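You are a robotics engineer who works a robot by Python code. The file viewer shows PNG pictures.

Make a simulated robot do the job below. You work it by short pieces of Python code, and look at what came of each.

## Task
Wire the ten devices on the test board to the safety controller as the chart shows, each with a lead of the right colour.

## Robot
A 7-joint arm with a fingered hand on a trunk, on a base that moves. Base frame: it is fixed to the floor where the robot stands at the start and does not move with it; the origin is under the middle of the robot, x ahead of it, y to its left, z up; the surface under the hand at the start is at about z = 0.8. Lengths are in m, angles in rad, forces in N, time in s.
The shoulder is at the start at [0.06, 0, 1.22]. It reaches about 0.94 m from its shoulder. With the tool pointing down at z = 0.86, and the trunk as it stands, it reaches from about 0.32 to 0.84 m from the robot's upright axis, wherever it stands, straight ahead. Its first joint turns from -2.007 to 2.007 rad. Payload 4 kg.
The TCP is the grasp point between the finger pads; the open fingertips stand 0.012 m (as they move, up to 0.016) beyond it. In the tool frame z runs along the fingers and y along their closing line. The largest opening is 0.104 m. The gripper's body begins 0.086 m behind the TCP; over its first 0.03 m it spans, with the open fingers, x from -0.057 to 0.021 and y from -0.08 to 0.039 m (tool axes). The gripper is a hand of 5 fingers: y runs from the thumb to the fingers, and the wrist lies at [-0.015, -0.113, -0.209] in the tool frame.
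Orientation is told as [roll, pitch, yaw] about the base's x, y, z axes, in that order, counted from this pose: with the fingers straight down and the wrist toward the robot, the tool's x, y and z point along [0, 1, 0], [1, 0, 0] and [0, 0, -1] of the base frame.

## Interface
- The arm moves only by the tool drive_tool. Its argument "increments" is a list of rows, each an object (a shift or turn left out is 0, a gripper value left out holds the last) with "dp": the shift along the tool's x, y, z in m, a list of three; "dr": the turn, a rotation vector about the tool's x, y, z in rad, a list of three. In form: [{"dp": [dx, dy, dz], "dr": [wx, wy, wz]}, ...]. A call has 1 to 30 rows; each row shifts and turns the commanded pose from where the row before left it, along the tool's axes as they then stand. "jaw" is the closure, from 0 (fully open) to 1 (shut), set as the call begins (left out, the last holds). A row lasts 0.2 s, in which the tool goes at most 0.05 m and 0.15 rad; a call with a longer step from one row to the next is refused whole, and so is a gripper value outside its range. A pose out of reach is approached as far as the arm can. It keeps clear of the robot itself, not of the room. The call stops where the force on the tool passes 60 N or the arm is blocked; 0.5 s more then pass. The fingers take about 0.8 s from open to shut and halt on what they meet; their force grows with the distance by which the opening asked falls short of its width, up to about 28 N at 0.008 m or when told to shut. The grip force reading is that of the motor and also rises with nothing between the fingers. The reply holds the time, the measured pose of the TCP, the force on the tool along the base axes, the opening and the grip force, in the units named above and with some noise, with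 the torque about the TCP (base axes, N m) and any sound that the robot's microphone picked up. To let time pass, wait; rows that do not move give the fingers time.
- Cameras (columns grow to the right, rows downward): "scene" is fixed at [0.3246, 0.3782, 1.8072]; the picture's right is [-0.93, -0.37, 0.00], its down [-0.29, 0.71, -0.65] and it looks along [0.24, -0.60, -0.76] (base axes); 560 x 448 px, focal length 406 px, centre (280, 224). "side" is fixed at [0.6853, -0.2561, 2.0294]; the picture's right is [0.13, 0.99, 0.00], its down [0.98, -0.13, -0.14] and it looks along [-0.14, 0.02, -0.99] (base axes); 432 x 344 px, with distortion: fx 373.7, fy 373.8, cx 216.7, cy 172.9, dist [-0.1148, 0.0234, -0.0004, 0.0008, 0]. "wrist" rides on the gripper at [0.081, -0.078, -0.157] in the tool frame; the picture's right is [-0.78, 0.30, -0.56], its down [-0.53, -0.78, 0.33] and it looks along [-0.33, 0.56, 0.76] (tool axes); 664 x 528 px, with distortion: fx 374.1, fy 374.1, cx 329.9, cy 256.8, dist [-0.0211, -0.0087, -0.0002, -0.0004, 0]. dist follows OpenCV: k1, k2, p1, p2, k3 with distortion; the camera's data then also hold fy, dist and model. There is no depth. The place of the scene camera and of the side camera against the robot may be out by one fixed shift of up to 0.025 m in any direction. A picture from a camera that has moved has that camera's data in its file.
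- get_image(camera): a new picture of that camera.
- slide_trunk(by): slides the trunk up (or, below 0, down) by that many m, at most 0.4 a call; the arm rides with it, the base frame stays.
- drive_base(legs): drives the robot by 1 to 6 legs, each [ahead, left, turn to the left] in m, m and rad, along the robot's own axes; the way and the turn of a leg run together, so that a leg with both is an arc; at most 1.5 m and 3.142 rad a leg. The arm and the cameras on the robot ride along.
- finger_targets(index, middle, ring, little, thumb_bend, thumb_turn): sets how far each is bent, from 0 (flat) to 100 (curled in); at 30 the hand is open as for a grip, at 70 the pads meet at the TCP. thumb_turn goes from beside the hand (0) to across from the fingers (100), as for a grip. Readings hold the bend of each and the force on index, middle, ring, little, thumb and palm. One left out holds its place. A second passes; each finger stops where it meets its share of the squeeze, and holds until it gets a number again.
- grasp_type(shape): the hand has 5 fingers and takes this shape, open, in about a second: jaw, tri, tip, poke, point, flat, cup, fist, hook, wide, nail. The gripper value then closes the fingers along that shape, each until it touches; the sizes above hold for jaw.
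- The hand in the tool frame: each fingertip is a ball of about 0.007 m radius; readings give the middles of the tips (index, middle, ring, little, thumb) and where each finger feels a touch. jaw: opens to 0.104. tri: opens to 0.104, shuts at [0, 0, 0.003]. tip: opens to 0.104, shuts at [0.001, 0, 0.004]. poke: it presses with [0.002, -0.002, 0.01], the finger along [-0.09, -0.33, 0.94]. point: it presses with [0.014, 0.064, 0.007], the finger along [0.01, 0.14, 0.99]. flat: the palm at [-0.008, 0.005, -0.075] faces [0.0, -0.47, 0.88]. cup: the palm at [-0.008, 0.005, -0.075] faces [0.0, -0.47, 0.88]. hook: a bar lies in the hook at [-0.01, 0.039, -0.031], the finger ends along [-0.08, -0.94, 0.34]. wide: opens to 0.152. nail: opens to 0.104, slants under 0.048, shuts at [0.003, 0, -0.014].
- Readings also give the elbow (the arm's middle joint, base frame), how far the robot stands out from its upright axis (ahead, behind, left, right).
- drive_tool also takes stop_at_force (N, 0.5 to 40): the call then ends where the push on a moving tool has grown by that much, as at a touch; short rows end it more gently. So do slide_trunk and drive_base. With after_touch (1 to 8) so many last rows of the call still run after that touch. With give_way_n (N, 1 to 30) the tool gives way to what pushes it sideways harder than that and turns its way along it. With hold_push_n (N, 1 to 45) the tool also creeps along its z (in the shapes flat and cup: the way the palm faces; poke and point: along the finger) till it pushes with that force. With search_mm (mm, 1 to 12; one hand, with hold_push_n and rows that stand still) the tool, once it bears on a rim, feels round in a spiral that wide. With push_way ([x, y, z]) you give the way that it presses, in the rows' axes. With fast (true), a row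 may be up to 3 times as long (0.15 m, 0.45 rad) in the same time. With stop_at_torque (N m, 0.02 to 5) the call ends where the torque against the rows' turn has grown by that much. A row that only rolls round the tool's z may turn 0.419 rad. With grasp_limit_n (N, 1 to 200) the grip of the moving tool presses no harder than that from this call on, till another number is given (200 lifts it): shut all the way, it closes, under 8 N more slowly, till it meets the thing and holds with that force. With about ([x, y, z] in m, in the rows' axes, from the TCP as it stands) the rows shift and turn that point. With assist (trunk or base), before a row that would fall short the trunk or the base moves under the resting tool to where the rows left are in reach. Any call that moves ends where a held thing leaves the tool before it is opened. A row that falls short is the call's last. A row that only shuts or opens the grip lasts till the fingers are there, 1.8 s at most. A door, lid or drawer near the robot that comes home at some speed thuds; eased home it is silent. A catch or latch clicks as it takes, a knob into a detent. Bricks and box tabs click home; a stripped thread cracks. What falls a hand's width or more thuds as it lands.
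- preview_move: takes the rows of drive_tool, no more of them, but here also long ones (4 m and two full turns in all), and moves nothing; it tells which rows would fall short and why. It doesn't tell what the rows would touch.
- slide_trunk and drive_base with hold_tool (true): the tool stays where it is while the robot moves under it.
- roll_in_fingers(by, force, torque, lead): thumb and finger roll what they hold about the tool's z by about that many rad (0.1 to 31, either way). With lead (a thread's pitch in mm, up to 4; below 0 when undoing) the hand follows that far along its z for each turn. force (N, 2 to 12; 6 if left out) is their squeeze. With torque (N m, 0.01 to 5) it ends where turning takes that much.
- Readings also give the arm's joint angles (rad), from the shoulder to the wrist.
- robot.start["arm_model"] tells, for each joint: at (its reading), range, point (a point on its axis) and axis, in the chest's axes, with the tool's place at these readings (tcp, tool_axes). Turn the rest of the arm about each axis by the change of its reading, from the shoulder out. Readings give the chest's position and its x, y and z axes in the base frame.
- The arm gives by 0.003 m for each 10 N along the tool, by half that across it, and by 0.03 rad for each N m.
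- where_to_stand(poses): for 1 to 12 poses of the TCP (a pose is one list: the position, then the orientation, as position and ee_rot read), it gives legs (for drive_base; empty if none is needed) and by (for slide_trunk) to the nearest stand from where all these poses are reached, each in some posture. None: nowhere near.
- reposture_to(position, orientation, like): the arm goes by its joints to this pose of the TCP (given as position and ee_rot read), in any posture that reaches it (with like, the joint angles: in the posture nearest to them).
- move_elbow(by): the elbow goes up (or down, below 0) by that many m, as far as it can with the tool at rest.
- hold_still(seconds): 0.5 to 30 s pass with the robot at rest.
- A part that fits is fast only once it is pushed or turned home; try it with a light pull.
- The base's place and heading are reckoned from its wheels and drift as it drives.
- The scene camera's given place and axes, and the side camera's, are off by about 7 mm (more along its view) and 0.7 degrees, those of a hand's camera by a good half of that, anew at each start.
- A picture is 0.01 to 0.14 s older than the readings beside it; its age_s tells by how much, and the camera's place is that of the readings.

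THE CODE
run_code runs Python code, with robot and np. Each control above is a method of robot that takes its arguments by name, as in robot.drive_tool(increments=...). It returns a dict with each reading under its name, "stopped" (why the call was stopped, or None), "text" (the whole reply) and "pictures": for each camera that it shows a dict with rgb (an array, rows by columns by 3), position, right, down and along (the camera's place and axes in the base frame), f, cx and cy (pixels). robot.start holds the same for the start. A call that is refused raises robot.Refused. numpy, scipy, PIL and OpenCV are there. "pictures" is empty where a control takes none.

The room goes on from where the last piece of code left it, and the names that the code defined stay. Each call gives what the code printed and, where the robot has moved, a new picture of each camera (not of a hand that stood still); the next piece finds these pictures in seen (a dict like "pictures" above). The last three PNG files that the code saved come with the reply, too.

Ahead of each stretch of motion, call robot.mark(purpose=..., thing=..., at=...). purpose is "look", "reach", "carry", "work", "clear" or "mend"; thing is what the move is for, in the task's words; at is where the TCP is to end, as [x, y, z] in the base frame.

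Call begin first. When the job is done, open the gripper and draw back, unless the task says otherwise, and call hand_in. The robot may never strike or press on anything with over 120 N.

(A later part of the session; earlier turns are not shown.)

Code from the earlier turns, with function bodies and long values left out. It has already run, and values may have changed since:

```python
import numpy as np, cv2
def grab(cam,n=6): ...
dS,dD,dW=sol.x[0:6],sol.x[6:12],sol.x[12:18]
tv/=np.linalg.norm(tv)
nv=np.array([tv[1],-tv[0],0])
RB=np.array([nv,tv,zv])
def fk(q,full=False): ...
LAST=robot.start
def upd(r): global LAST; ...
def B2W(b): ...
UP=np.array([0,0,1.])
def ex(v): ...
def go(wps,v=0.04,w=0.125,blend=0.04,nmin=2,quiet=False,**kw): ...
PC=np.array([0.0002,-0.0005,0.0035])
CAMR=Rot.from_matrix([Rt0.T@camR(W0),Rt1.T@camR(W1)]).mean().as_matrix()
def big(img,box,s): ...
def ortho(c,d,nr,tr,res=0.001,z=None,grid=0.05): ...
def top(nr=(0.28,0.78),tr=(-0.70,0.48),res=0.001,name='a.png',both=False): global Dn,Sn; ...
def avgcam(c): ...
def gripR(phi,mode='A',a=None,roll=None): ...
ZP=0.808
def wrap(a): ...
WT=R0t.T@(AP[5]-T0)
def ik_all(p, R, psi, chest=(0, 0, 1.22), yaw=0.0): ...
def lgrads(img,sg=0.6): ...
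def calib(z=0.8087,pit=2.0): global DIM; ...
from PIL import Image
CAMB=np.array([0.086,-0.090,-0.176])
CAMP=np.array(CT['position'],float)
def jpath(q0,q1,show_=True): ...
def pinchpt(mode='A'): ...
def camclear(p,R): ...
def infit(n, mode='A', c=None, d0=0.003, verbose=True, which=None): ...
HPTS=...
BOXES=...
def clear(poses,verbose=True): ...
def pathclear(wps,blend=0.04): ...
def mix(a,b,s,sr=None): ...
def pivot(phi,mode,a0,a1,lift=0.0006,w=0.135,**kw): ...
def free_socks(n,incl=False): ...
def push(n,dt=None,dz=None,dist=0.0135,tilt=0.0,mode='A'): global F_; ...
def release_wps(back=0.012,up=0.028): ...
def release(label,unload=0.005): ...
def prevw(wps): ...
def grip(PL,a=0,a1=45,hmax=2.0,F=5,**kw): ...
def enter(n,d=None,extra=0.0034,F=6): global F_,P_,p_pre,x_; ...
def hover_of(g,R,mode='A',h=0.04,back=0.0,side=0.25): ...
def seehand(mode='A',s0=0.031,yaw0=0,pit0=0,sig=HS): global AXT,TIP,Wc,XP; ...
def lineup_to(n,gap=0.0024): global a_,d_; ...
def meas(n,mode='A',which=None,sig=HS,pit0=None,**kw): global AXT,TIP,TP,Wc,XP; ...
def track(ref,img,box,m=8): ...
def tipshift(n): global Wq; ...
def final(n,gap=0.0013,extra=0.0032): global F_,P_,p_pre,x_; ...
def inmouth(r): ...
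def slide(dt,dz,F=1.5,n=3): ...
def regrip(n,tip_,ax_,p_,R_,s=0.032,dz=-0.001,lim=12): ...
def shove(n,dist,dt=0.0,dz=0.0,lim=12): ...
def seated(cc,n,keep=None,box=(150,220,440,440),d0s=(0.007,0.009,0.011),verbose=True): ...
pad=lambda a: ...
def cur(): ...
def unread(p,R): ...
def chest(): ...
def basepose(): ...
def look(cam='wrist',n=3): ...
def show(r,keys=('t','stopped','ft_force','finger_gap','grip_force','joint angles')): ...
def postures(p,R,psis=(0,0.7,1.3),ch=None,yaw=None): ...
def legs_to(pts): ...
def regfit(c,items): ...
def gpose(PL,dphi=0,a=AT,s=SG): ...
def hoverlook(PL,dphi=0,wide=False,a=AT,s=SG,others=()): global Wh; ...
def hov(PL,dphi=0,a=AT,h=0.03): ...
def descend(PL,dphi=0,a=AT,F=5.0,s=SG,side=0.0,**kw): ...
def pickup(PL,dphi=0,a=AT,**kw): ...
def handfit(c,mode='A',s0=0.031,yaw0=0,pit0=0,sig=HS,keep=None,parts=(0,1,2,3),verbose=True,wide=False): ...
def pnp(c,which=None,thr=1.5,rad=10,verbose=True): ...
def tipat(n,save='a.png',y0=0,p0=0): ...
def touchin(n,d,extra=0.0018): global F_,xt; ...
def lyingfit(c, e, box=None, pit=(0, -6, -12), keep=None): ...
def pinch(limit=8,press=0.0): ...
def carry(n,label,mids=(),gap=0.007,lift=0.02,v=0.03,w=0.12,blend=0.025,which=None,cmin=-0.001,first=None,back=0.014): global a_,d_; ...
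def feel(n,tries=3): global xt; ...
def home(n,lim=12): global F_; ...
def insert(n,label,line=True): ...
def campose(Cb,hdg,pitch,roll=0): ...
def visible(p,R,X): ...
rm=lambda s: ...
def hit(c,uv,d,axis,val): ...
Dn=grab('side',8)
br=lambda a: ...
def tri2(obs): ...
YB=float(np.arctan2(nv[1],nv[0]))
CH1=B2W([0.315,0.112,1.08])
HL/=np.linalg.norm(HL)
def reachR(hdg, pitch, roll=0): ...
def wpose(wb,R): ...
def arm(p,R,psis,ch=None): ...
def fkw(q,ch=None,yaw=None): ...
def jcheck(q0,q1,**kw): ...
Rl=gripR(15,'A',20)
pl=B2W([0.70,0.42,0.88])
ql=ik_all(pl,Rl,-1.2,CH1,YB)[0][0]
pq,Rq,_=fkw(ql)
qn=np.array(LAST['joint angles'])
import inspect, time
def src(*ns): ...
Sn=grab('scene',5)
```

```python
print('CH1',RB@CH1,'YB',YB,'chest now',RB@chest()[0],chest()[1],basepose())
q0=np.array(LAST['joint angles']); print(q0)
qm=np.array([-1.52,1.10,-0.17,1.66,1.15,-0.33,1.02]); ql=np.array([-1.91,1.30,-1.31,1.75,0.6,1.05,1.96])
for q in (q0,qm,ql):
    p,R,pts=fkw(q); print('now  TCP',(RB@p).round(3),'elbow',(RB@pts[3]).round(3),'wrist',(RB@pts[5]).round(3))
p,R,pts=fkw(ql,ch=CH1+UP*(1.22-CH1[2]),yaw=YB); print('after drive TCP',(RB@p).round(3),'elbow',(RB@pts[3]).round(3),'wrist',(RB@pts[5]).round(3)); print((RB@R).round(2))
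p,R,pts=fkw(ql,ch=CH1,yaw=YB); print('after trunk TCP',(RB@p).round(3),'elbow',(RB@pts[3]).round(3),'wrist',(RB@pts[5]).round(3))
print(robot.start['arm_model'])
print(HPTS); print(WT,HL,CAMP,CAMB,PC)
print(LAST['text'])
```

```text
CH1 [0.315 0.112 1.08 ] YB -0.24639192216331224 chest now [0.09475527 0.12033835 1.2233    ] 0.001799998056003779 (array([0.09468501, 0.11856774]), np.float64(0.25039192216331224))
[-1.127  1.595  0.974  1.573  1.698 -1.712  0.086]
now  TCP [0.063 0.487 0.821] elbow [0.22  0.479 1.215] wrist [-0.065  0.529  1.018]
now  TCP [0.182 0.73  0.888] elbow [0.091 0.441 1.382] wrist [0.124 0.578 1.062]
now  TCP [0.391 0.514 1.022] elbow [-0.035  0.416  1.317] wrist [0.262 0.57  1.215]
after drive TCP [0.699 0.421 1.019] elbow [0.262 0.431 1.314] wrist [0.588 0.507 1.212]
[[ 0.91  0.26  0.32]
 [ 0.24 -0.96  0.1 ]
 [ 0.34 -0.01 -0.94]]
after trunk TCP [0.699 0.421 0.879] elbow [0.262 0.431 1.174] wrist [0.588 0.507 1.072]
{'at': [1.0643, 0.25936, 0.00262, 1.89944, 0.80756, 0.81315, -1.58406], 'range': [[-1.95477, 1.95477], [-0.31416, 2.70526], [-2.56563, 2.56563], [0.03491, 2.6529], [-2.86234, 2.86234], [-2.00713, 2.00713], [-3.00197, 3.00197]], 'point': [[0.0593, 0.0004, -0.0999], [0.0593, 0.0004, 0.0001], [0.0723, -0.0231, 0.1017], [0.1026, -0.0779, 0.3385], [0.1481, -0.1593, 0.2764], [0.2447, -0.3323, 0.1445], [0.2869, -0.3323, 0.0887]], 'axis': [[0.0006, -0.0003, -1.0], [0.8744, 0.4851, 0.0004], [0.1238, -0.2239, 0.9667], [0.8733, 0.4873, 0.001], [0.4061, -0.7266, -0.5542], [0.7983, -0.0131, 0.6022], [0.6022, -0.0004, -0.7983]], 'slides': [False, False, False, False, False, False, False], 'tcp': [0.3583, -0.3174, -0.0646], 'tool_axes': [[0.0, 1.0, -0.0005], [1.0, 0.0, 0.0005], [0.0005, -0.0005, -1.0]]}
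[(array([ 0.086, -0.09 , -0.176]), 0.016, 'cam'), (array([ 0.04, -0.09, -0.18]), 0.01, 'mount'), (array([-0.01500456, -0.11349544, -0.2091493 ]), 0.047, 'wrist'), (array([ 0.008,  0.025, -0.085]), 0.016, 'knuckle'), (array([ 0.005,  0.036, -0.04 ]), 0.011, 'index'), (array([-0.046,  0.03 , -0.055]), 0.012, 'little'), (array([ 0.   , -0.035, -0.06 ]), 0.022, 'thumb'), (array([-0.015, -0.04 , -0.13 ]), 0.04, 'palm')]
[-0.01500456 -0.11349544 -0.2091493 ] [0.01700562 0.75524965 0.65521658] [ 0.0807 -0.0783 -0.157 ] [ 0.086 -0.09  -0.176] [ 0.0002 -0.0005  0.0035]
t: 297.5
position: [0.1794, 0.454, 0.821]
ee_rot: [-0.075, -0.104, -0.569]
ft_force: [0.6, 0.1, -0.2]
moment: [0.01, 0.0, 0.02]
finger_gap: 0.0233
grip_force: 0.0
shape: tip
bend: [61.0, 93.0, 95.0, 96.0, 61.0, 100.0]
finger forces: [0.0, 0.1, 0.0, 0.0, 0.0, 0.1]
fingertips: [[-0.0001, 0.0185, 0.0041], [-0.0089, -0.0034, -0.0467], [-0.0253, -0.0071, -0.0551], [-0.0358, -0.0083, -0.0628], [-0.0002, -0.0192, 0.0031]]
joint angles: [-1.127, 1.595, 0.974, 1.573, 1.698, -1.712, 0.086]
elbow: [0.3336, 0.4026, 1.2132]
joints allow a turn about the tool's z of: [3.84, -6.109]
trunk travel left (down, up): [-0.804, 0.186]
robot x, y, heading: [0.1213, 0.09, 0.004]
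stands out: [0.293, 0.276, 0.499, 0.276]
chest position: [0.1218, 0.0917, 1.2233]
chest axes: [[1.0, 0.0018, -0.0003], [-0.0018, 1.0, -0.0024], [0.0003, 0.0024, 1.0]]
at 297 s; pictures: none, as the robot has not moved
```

```python
for hdg,pit,rol,wb in [(-35,35,30,(0.75,0.51,1.02)),(-35,30,20,(0.745,0.50,1.0)),(-40,30,10,(0.75,0.51,1.0)),(-30,35,0,(0.74,0.50,1.02))]:
    R=reachR(hdg,pit,rol); p,R=wpose(wb,R); cam=RB@(p+R@CAMP); al=RB@R@CAMR[:,2]
    print(hdg,pit,rol,'TCP',(RB@p).round(3),'cam',cam.round(3),'along',al.round(2))
    for X in ((0.9,0.13,0.81),(0.95,-0.33,0.81),(0.9,0.28,0.81),(0.83,0.28,1.15)):
        Y=(R@CAMR).T@(B2W(X)-p-R@CAMP); print('    ',X,(Y[:2]/Y[2]*374+[330,257]).round(0))
    arm(p,R,(-0.6,-0.9,-1.2))
```

```text
-35 35 30 TCP [0.898 0.469 0.837] cam [0.859 0.544 1.011] along [ 0.33 -0.47 -0.82]
     (0.9, 0.13, 0.81) [584. 163.]
     (0.95, -0.33, 0.81) [687.  58.]
     (0.9, 0.28, 0.81) [500. 218.]
     (0.83, 0.28, 1.15) [ 41231. -26415.]
    -0.6 elbow [0.487 0.409 1.227] [([-1.2, 1.1, -0.7, 1.3, -0.3, 0.6, 2.2], 0.75), ([-1.2, 1.1, -0.7, 1.3, 2.9, -0.6, -0.9], -0.0)]
    -0.9 elbow [0.449 0.438 1.184] [([-1.3, 1.3, -1.0, 1.3, 0.2, 0.6, 1.9], 0.61), ([-1.3, 1.3, -1.0, 1.3, -2.9, -0.6, -1.2], -0.07)]
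    -1.2 elbow [0.421 0.456 1.128] [([-1.4, 1.4, -1.2, 1.3, 0.7, 0.7, 1.7], 0.52), ([-1.4, 1.4, -1.2, 1.3, -2.5, -0.7, -1.5], 0.37)]
-35 30 20 TCP [0.895 0.443 0.824] cam [0.85  0.542 0.984] along [ 0.37 -0.57 -0.73]
     (0.9, 0.13, 0.81) [560. 218.]
     (0.95, -0.33, 0.81) [649. 148.]
     (0.9, 0.28, 0.81) [479. 254.]
     (0.83, 0.28, 1.15) [ 5223. -2387.]
    -0.6 elbow [0.488 0.412 1.221] [([-1.2, 1.2, -0.7, 1.4, -0.4, 0.7, 2.2], 0.75), ([-1.2, 1.2, -0.7, 1.4, 2.7, -0.7, -0.9], 0.13)]
    -0.9 elbow [0.448 0.441 1.176] [([-1.3, 1.3, -0.9, 1.4, 0.1, 0.6, 1.9], 0.61), ([-1.3, 1.3, -0.9, 1.4, -3.1, -0.6, -1.3], -0.21)]
    -1.2 elbow [0.419 0.457 1.119] [([-1.4, 1.5, -1.2, 1.4, 0.5, 0.7, 1.6], 0.51), ([-1.4, 1.5, -1.2, 1.4, -2.6, -0.7, -1.6], 0.27)]
-40 30 10 TCP [0.884 0.431 0.819] cam [0.853 0.549 0.969] along [ 0.3  -0.66 -0.69]
     (0.9, 0.13, 0.81) [522. 229.]
     (0.95, -0.33, 0.81) [599. 176.]
     (0.9, 0.28, 0.81) [450. 254.]
     (0.83, 0.28, 1.15) [2753. -790.]
    -0.6 elbow [0.492 0.413 1.215] [([-1.2, 1.2, -0.7, 1.3, -0.4, 0.8, 2.0], 0.76), ([-1.2, 1.2, -0.7, 1.3, 2.8, -0.8, -1.1], 0.07)]
    -0.9 elbow [0.453 0.441 1.172] [([-1.3, 1.3, -0.9, 1.3, 0.1, 0.8, 1.8], 0.62), ([-1.3, 1.3, -0.9, 1.3, -3.1, -0.8, -1.4], -0.2)]
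    -1.2 elbow [0.424 0.457 1.117] [([-1.4, 1.5, -1.2, 1.3, 0.5, 0.8, 1.5], 0.53), ([-1.4, 1.5, -1.2, 1.3, -2.6, -0.8, -1.6], 0.22)]
-30 35 0 TCP [0.862 0.442 0.824] cam [0.823 0.561 0.971] along [ 0.37 -0.62 -0.7 ]
     (0.9, 0.13, 0.81) [539. 286.]
     (0.95, -0.33, 0.81) [634. 270.]
     (0.9, 0.28, 0.81) [461. 280.]
     (0.83, 0.28, 1.15) [2688. -141.]
    -0.6 elbow [0.479 0.408 1.235] [([-1.2, 1.1, -0.7, 1.4, -0.2, 0.7, 1.6], 0.72), ([-1.2, 1.1, -0.7, 1.4, 2.9, -0.7, -1.5], -0.04)]
    -0.9 elbow [0.44  0.439 1.189] [([-1.4, 1.3, -1.0, 1.4, 0.2, 0.7, 1.3], 0.58), ([-1.4, 1.3, -1.0, 1.4, -2.9, -0.7, -1.8], -0.04)]
    -1.2 elbow [0.411 0.457 1.131] [([-1.5, 1.4, -1.2, 1.4, 0.7, 0.7, 1.1], 0.49), ([-1.5, 1.4, -1.2, 1.4, -2.5, -0.7, -2.1], 0.39)]
at 297 s; pictures: none, as the robot has not moved
```

```python
R=reachR(-38,16,10); PLK=wpose((0.75,0.515,1.0),R); p,R=PLK; cam=RB@(p+R@CAMP); al=RB@R@CAMR[:,2]
print('TCP',(RB@p).round(3),'cam',cam.round(3),'along',al.round(2))
for X in ((0.9,0.13,0.81),(0.95,-0.33,0.81),(0.9,0.28,0.81),(0.87,0.28,1.0),(0.815,0.34,0.9)):
    Y=(R@CAMR).T@(B2W(X)-p-R@CAMP); print('    ',X,(Y[:2]/Y[2]*374+[330,257]).round(0))
ql=ik_all(p,R,-1.1,CH1,YB)[0][0]; print(ql.round(2))
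for s in (0.4,0.5,0.6):
    qm=q0+(ql-q0)*s
    for d2,d4 in ((0,0),(-0.25,0.2),(-0.4,0.3)):
        q=qm+np.array([0,d2,0,d4,0,0,0]); print(s,d2,d4,(RB@fkw(q)[0]).round(3),q.round(2))
print('direct'); jcheck(q0,ql)
pp,RR,pts=fkw(ql); print('now TCP',(RB@pp).round(3),'wrist',(RB@pts[5]).round(3))
for n,t,h in ((0.14,0.10,0),(0.2,0.104,0),(0.25,0.108,0),(0.315,0.112,0)):
    pp,RR,pts=fkw(ql,ch=B2W([n,t,1.2233]),yaw=YB); print(n,(RB@pp).round(3),(RB@pts[5]).round(3),end=' '); clear([(pp,RR)])
```

```text
TCP [0.917 0.417 0.861] cam [0.856 0.554 0.983] along [ 0.44 -0.74 -0.51]
     (0.9, 0.13, 0.81) [485. 315.]
     (0.95, -0.33, 0.81) [548. 258.]
     (0.9, 0.28, 0.81) [419. 347.]
     (0.87, 0.28, 1.0) [676. 186.]
     (0.815, 0.34, 0.9) [587. 411.]
[-1.4   1.41 -1.1   1.3   0.01  0.75  1.83]
0.4 0 0 [0.229 0.668 0.718] [-1.24  1.52  0.14  1.47  1.02 -0.73  0.78]
0.4 -0.25 0.2 [0.227 0.681 0.814] [-1.24  1.27  0.14  1.67  1.02 -0.73  0.78]
0.4 -0.4 0.3 [0.227 0.688 0.875] [-1.24  1.12  0.14  1.77  1.02 -0.73  0.78]
0.5 0 0 [0.272 0.683 0.719] [-1.26  1.5  -0.07  1.44  0.85 -0.48  0.96]
0.5 -0.25 0.2 [0.274 0.691 0.815] [-1.26  1.25 -0.07  1.64  0.85 -0.48  0.96]
0.5 -0.4 0.3 [0.274 0.696 0.876] [-1.26  1.1  -0.07  1.74  0.85 -0.48  0.96]
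0.6 0 0 [0.325 0.681 0.729] [-1.29  1.49 -0.27  1.41  0.68 -0.23  1.13]
0.6 -0.25 0.2 [0.33  0.684 0.825] [-1.29  1.24 -0.27  1.61  0.68 -0.23  1.13]
0.6 -0.4 0.3 [0.331 0.686 0.884] [-1.29  1.09 -0.27  1.71  0.68 -0.23  1.13]
direct
dev 0.24 sink 0.104 tcp min [0.06 0.49 0.72] max [0.6  0.68 1.  ]
clearance [(('thumb', 'table'), -22), (('knuckle', 'table'), -16), (('little', 'table'), -12)]
now TCP [0.603 0.564 1.005] wrist [0.417 0.618 1.144]
0.14 [0.742 0.405 1.005] [0.575 0.503 1.144] clearance [(('little', 'devices'), 50), (('index', 'board'), 52), (('index', 'devices'), 73)]
0.2 [0.802 0.409 1.005] [0.635 0.507 1.144] clearance [(('little', 'board'), 22), (('index', 'board'), 34), (('little', 'devices'), 45)]
0.25 [0.852 0.413 1.005] [0.685 0.511 1.144] clearance [(('little', 'board'), 6), (('little', 'devices'), 51), (('knuckle', 'board'), 54)]
0.315 [0.917 0.417 1.005] [0.75  0.515 1.144] clearance [(('little', 'board'), 60), (('palm', 'board'), 64), (('thumb', 'board'), 91)]
at 297 s; pictures: none, as the robot has not moved
```

```python
for hdg,a,tc in ((15,25,(0.87,0.425,0.87)),(5,30,(0.885,0.425,0.87)),(0,35,(0.89,0.42,0.87))):
    R=gripR(hdg,'A',a); p=B2W(tc); cam=RB@(p+R@CAMP); al=RB@R@CAMR[:,2]
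    print(hdg,a,'cam',cam.round(3),'along',al.round(2),'wrist',(RB@(p+R@WT)).round(3))
    for X in ((0.9,0.13,0.81),(0.95,-0.33,0.81),(0.9,0.28,0.81),(0.87,0.28,1.0),(0.815,0.34,0.9)):
        Y=(R@CAMR).T@(B2W(X)-p-R@CAMP); print('    ',X,(Y[:2]/Y[2]*374+[330,257]).round(0))
    arm(p,R,(-0.6,-0.9,-1.2))
    print('   drive clearance',min(clear([(p+UP*0.14-nv*s-tv*0.012*s/0.175,R)],False) for s in np.arange(0,0.18,0.01)))
c=look(n=1)[0]; Image.fromarray(c['rgb']).save('a.png')
```

```text
15 25 cam [0.857 0.5   1.047] along [ 0.16 -0.52 -0.84] wrist [0.743 0.506 1.055]
     (0.9, 0.13, 0.81) [441. 119.]
     (0.95, -0.33, 0.81) [516. -21.]
     (0.9, 0.28, 0.81) [376. 202.]
     (0.87, 0.28, 1.0) [563. -52.]
     (0.815, 0.34, 0.9) [505. 241.]
    -0.6 elbow [0.473 0.402 1.251] [([-1.2, 1.1, -0.7, 1.4, -0.2, 0.9, 2.4], 0.58), ([-1.2, 1.1, -0.7, 1.4, 2.9, -0.9, -0.7], -0.09)]
    -0.9 elbow [0.435 0.433 1.206] [([-1.4, 1.2, -1.0, 1.4, 0.2, 0.9, 2.2], 0.57), ([-1.4, 1.2, -1.0, 1.4, -2.9, -0.9, -1.0], -0.08)]
    -1.2 elbow [0.409 0.454 1.148] [([-1.5, 1.4, -1.3, 1.4, 0.6, 1.0, 2.0], 0.49), ([-1.5, 1.4, -1.3, 1.4, -2.6, -1.0, -1.2], 0.28)]
   drive clearance 0.014930369389909347
5 30 cam [0.87  0.5   1.047] along [ 0.14 -0.54 -0.83] wrist [0.758 0.526 1.045]
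     (0.9, 0.13, 0.81) [414. 106.]
     (0.95, -0.33, 0.81) [455. -44.]
     (0.9, 0.28, 0.81) [369. 201.]
     (0.87, 0.28, 1.0) [517. -77.]
     (0.815, 0.34, 0.9) [511. 219.]
    -0.6 elbow [0.488 0.406 1.233] [([-1.2, 1.1, -0.7, 1.3, -0.2, 1.0, 2.6], 0.38), ([-1.2, 1.1, -0.7, 1.3, 2.9, -1.0, -0.5], -0.06)]
    -0.9 elbow [0.453 0.435 1.191] [([-1.3, 1.2, -1.0, 1.3, 0.1, 1.0, 2.4], 0.59), ([-1.3, 1.2, -1.0, 1.3, -3.0, -1.0, -0.7], -0.15)]
    -1.2 elbow [0.428 0.453 1.137] [([-1.4, 1.4, -1.2, 1.3, 0.5, 1.1, 2.2], 0.54), ([-1.4, 1.4, -1.2, 1.3, -2.7, -1.1, -0.9], 0.2)]
   drive clearance 0.02052192275616217
0 35 cam [0.866 0.496 1.046] along [ 0.16 -0.55 -0.82] wrist [0.758 0.531 1.034]
     (0.9, 0.13, 0.81) [399. 106.]
     (0.95, -0.33, 0.81) [422. -47.]
     (0.9, 0.28, 0.81) [364. 205.]
     (0.87, 0.28, 1.0) [473. -89.]
     (0.815, 0.34, 0.9) [508. 206.]
    -0.6 elbow [0.49  0.409 1.224] [([-1.2, 1.1, -0.7, 1.2, -0.3, 1.0, 2.8], 0.23), ([-1.2, 1.1, -0.7, 1.2, 2.9, -1.0, -0.4], -0.01)]
    -0.9 elbow [0.455 0.437 1.183] [([-1.3, 1.3, -1.0, 1.2, 0.1, 1.0, 2.6], 0.43), ([-1.3, 1.3, -1.0, 1.2, -3.1, -1.0, -0.6], -0.2)]
    -1.2 elbow [0.43  0.454 1.13 ] [([-1.4, 1.4, -1.2, 1.2, 0.4, 1.1, 2.4], 0.55), ([-1.4, 1.4, -1.2, 1.2, -2.7, -1.1, -0.8], 0.14)]
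   drive clearance 0.016767346524842918
at 297 s; pictures: a.png
```

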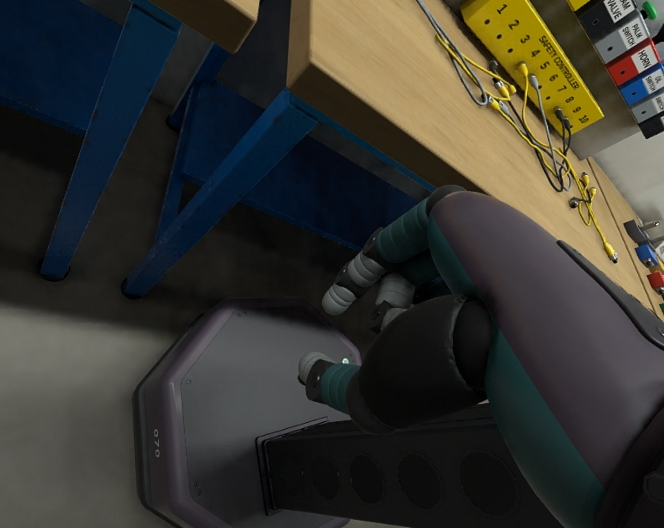

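```python
R=gripR(12,'A',24); p=B2W((0.745,0.435,0.885))
for psi in (-0.7,-0.9,-1.1):
    ql=ik_all(p,R,psi,CH1,YB)[0][0]; print(psi,ql.round(2))
ql=ik_all(p,R,-0.9,CH1,YB)[0][0]
qm=q0+(ql-q0)*0.5+np.array([0,-0.32,0,0.1,0,0,0]); print(qm.round(2),(RB@fkw(qm)[0]).round(3))
jcheck(q0,qm); jcheck(qm,ql); pp,RR,pts=fkw(ql); print((RB@pp).round(3),(RB@pts[5]).round(3))
print(legs_to([(0.14,0.10,0),(0.315,0.112,0)]))
```

```text
-0.7 [-1.61  1.   -0.87  1.62 -0.02  0.95  2.47]
-0.9 [-1.71  1.12 -1.06  1.62  0.22  0.97  2.3 ]
-1.1 [-1.77  1.25 -1.22  1.62  0.45  1.02  2.14]
[-1.42  1.04 -0.04  1.7   0.96 -0.37  1.19] [0.168 0.739 0.914]
dev 0.06 sink 0.018 tcp min [0.06 0.49 0.8 ] max [0.17 0.74 0.91]
clearance [(('index', 'table'), 127), (('little', 'table'), 131), (('knuckle', 'table'), 144)]
dev 0.06 sink 0.023 tcp min [0.17 0.54 0.89] max [0.43 0.74 1.03]
clearance [(('little', 'table'), 90), (('index', 'table'), 92), (('knuckle', 'table'), 125)]
[0.432 0.539 1.028] [0.294 0.595 1.215]
[[0.042753379708974124, -0.02414388244089317, -0.25039192216331224], [0.175, 0.011999999999999997, 0.0]]
at 297 s; pictures: none, as the robot has not moved
```

```python
robot.mark(purpose='reach',thing='black lead behind the board',at=[float(x) for x in B2W((0.745,0.435,0.885))])
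for q in (qm,ql):
    pp,RR,_=fkw(q); po,ori=unread(pp,RR)
    r=upd(robot.reposture_to(position=po,orientation=ori,like=[float(x) for x in q])); show(r)
    if r['stopped']: break
```

```text
TCP(board) [0.1682 0.7388 0.913 ] {'t': 299.8, 'stopped': None, 'ft_force': [0.3, 0.0, -0.1], 'finger_gap': 0.0233, 'grip_force': 0.0, 'joint angles': [-1.391, 1.035, -0.01, 1.696, 0.969, -0.391, 1.157]}
TCP(board) [0.4328 0.5389 1.0278] {'t': 303.0, 'stopped': None, 'ft_force': [0.7, -0.5, 0.7], 'finger_gap': 0.0237, 'grip_force': 0.1, 'joint angles': [-1.707, 1.119, -1.059, 1.623, 0.225, 0.965, 2.295]}
at 303 s; pictures: scene, wrist, side
```

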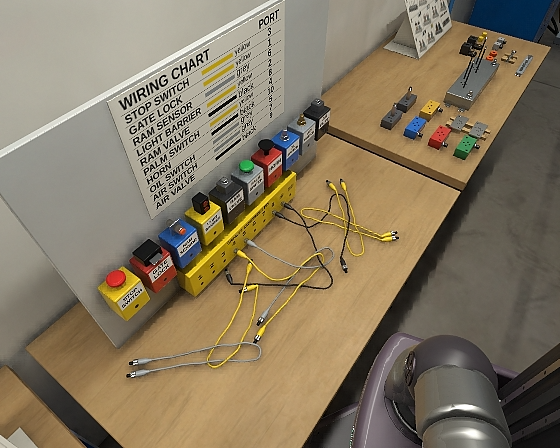

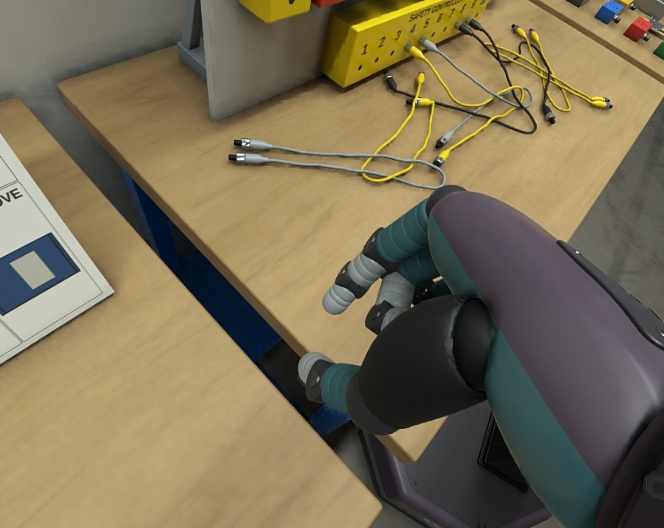

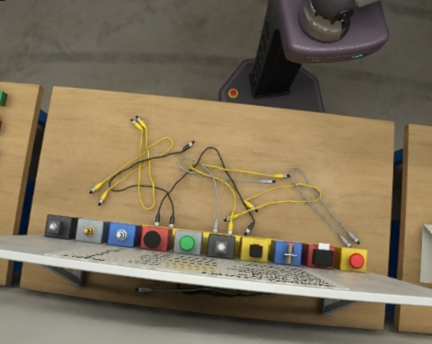

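```python
W1=avgcam(look(n=3)[0]); p_,R_,o=pnp(W1,free_socks('p1',True))
for z in (0.15,0.2,0.25,0.3):
    print(z,[hit(Dn,np.array(u)/2.8,dD,2,z) for u in ((720,273),(810,262),(703,232))])
print('sign corner',hit(W1,(113,293),dW,2,0.8),hit(W1,(0,364),dW,2,0.8),'board corner',hit(W1,(211,120),dW,2,0.8),hit(W1,(219,121),dW,2,0.8),'table corner',hit(W1,(57,83),dW,2,0.8))
Image.fromarray(big(W1['rgb'],(140,0,340,160),5)).save('a.png')
```

```text
pnp ['p1', 'p2', 'p3', 'p6', 'p7', 'p10'] shift mm [-1.1 -0.5 -0.4] mrad [-1.1  2.1 -1.1] max res 0.8
0.15 [array([0.032, 0.04 , 0.15 ]), array([-0.01 ,  0.207,  0.15 ]), array([-0.046,  0.001,  0.15 ])]
0.2 [array([0.05 , 0.037, 0.2  ]), array([0.01 , 0.199, 0.2  ]), array([-0.025, -0.002,  0.2  ])]
0.25 [array([0.069, 0.033, 0.25 ]), array([0.029, 0.191, 0.25 ]), array([-0.005, -0.004,  0.25 ])]
0.3 [array([0.087, 0.03 , 0.3  ]), array([0.049, 0.183, 0.3  ]), array([ 0.016, -0.006,  0.3  ])]
sign corner [0.649 0.594 0.8  ] [0.649 0.708 0.8  ] board corner [0.814 0.342 0.8  ] [0.805 0.334 0.8  ] table corner [1.001 0.478 0.8  ]
at 303 s; pictures: a.png
```

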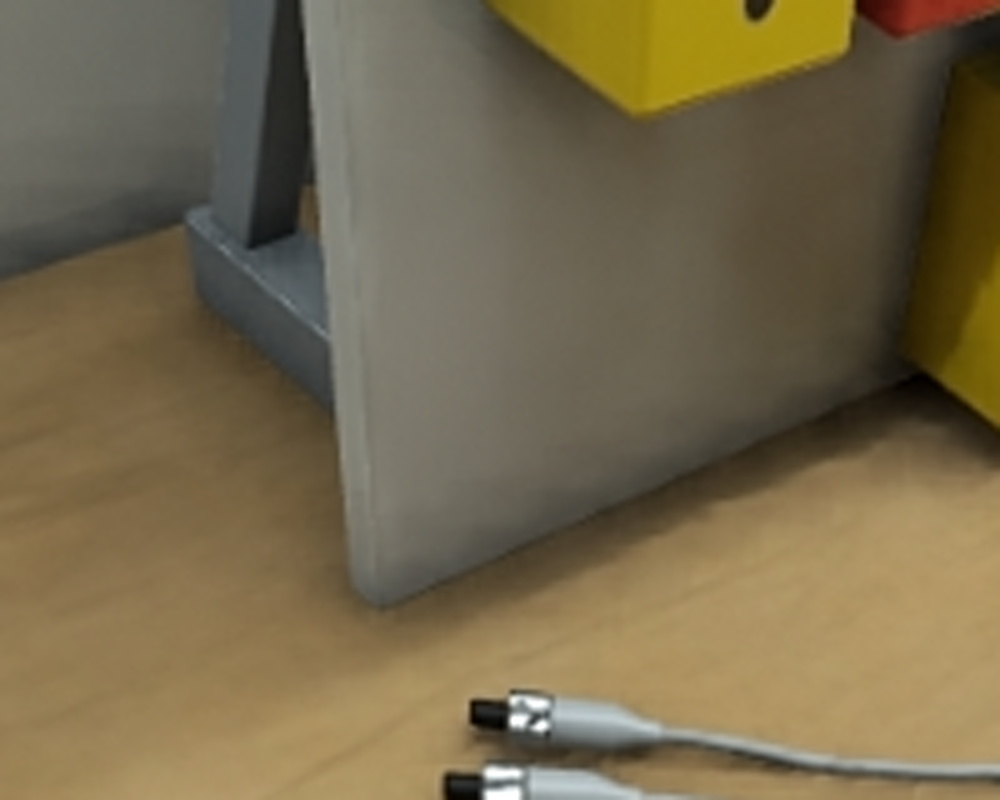

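```python
r=upd(robot.drive_base(legs=legs_to([(0.14,0.10,0),(0.312,0.110,0)]))); show(r); print(basepose(),r['text'][:300])
W2=avgcam(look(n=3)[0]); p_,R_,o=pnp(W2,free_socks('p1',True),rad=14)
```

```text
TCP(board) [0.7467 0.436  1.0287] {'t': 305.7, 'stopped': None, 'ft_force': [-0.3, -0.3, 0.4], 'finger_gap': 0.0237, 'grip_force': 0.0, 'joint angles': [-1.707, 1.119, -1.059, 1.623, 0.225, 0.967, 2.295]}
(array([0.31571871, 0.1109492 ]), np.float64(-0.002608077836687761)) t: 305.7
position: [0.831, 0.2388, 1.0287]
ee_rot: [0.417, 0.012, -1.603]
ft_force: [-0.3, -0.3, 0.4]
moment: [0.0, 0.02, 0.0]
finger_gap: 0.0237
grip_force: 0.0
shape: tip
bend: [61.0, 93.0, 95.0, 96.0, 61.0, 100.0]
finger forces: [0.0, 0.0, 0.1, 0.1, 0.0, 0.1]
fingertips: [[-0.0001, 0.0185, 0.0041
no socket seen
at 306 s; pictures: scene, wrist, side
```

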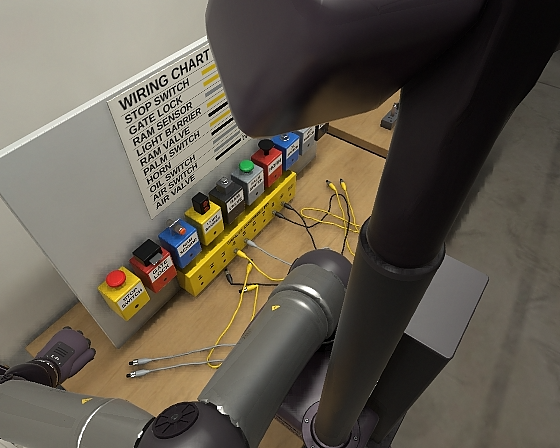

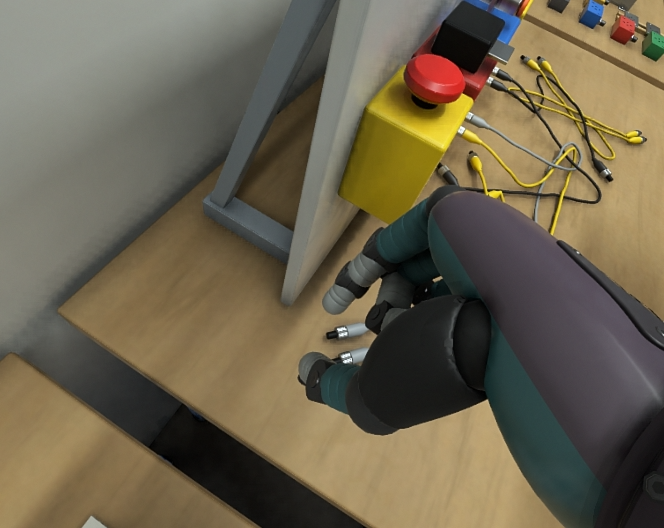

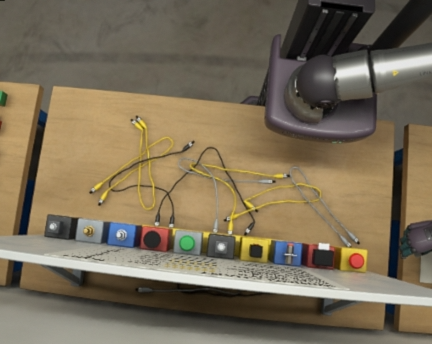

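```python
print('board corner',hit(W2,(281,302),dW,2,0.8),hit(W2,(292,306),dW,2,0.8),'table corner',hit(W2,(57,312),dW,2,0.8),'sign corner?',hit(W2,(91,514),dW,2,0.8))
print('foot top end outer',tri2([(W1,dW,(140+185/5,215/5)),(W2,dW,(203,202))]))
print('diag base',tri2([(W1,dW,(140+250/5,248/5)),(W2,dW,(221,207))]))
Image.fromarray(big(W2['rgb'],(170,0,400,330),3)).save('a.png')
Image.fromarray(big(W2['rgb'],(190,160,320,320),6)).save('b.png')
```

```text
board corner [0.815 0.341 0.8  ] [0.802 0.338 0.8  ] table corner [0.998 0.483 0.8  ] sign corner? [0.838 0.593 0.8  ]
foot top end outer (array([0.958, 0.298, 0.831]), [np.float64(0.4), np.float64(0.6)])
diag base (array([0.94 , 0.288, 0.827]), [np.float64(0.7), np.float64(1.0)])
at 306 s; pictures: a.png, b.png
```

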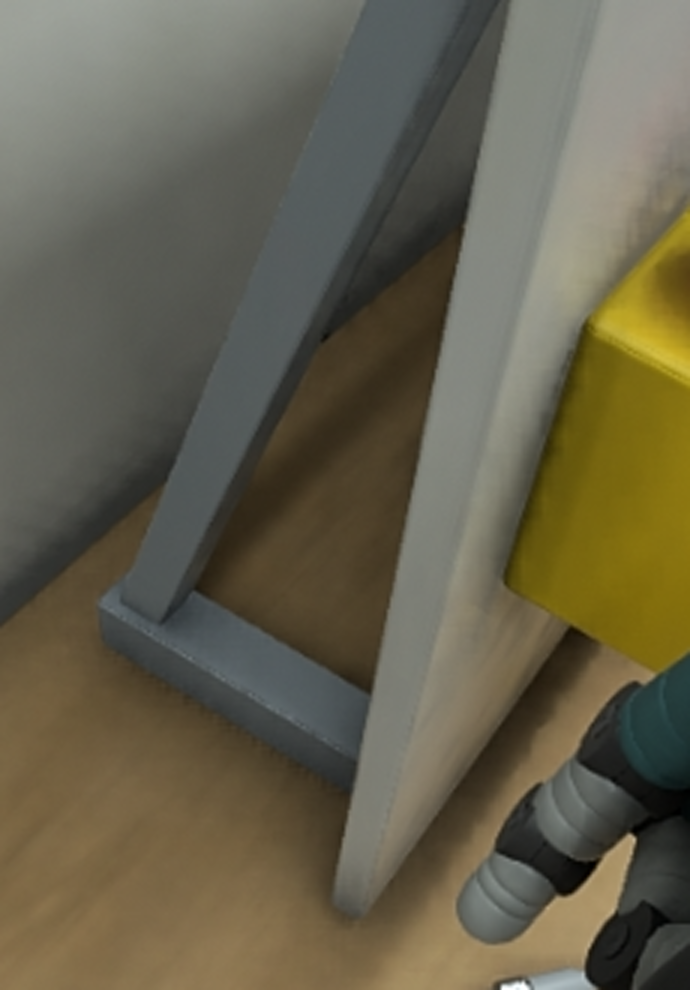

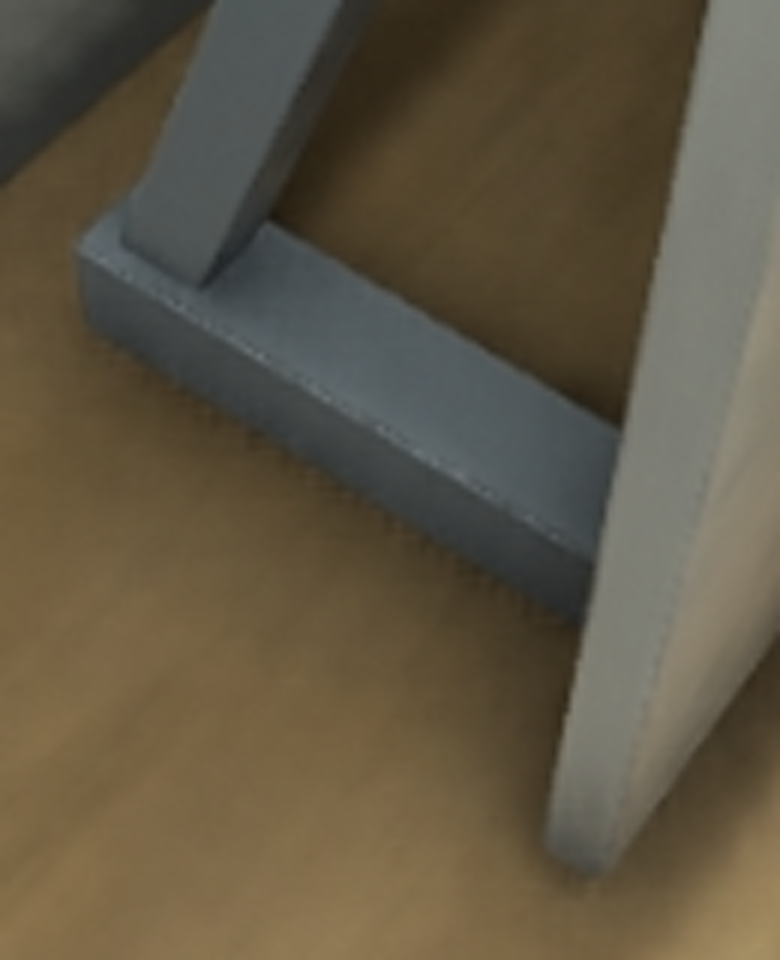

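```python
print('sign edge',hit(W1,(0,133),dW,1,0.594),hit(W1,(56,213),dW,1,0.594))
print('diag outer/inner on t=.29',[hit(W2,np.array(u)/3+[170,0],dW,1,0.29) for u in ((122,590),(362,0),(160,622),(470,0))])
BOXES[2]=((0.8,-0.577,0.8),(0.816,0.342,1.44),'board')
R=gripR(14,'A',26); p=B2W((0.875,0.435,1.005)); pathclear([(p,R)])
robot.mark(purpose='reach',thing='black lead behind the board',at=[float(x) for x in B2W((0.875,0.435,0.87))])
r=go([(p,R)],v=0.025)
W3=avgcam(look(n=5)[0])
im=W3['rgb'].astype(np.float32); Image.fromarray(np.clip(255*(im/255)**0.6,0,255).astype(np.uint8)).resize((1328,1056),Image.BICUBIC).save('a.png')
```

```text
sign edge [0.697 0.594 0.986] [0.673 0.594 0.917]
diag outer/inner on t=.29 [array([0.954, 0.29 , 0.836]), array([0.871, 0.29 , 1.088]), array([0.936, 0.29 , 0.83 ]), array([0.847, 0.29 , 1.097])]
clearance [(('little', 'board'), 36), (('index', 'board'), 44), (('knuckle', 'board'), 45)]
rows 8 err mm [-0.7  0.3  0. ] deg 0.19
TCP(board) [0.8743 0.4353 1.005 ] {'t': 308.6, 'stopped': None, 'ft_force': [-0.4, -0.2, -0.1], 'finger_gap': 0.0237, 'grip_force': 0.0, 'joint angles': [-1.386, 1.248, -1.012, 1.339, 0.23, 0.904, 2.199]}
at 309 s; pictures: scene, wrist, side, a.png
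```

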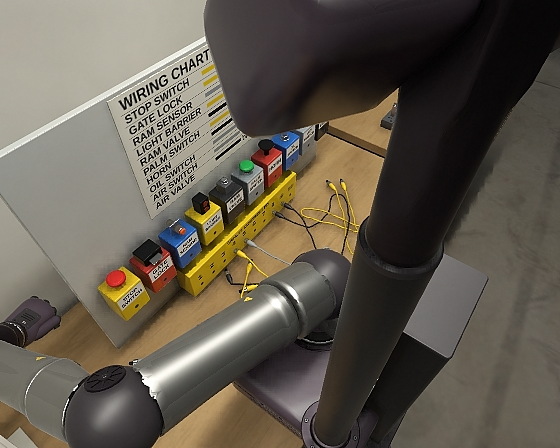

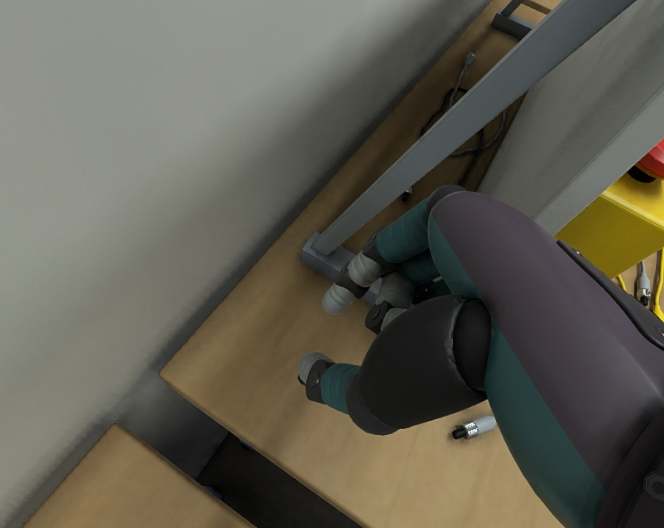

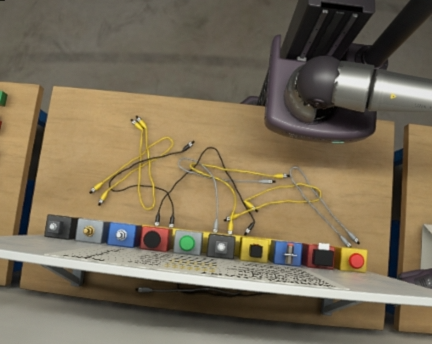

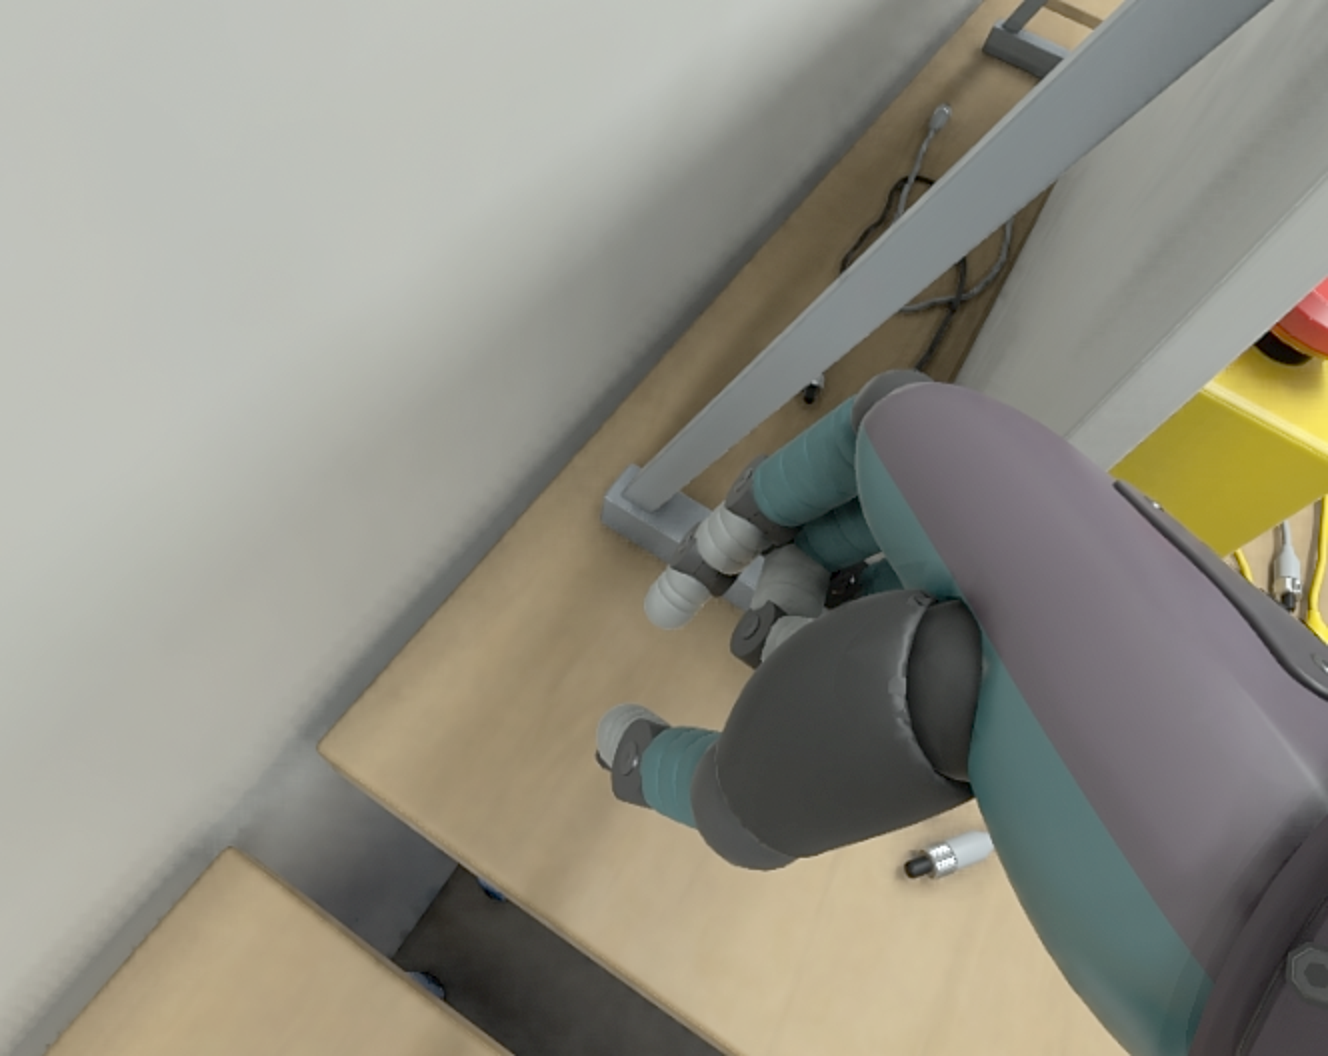

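```python
print('black tip',hit(W3,(404,201),dW,2,ZP),'nut',hit(W3,(408,192),dW,2,ZP))
r=upd(robot.slide_trunk(by=-0.125)); show(r)
W4=avgcam(look(n=8)[0])
def gam(im,g=0.6): return np.clip(255*(im.astype(np.float32)/255)**g,0,255).astype(np.uint8)
Image.fromarray(gam(big(W4['rgb'],(300,0,560,260),4))).save('a.png')
def orth2(c,nr=(0.80,1.0),tr=(-0.45,0.32),res=0.0006,z=0.803):
    k=dict(c); k['rgb']=gam(c['rgb'],0.5); return ortho(k,dW,nr,tr,res,z=z)
Image.fromarray(np.vstack([orth2(W3),orth2(W4)])).save('b.png')
```

```text
black tip [0.899 0.135 0.808] nut [0.902 0.116 0.808]
TCP(board) [0.8743 0.4335 0.8814] {'t': 310.4, 'stopped': None, 'ft_force': [-0.9, 1.1, -0.3], 'finger_gap': 0.0237, 'grip_force': 0.0, 'joint angles': [-1.386, 1.251, -1.016, 1.339, 0.236, 0.904, 2.196]}
at 310 s; pictures: scene, wrist, side, a.png, b.png
```

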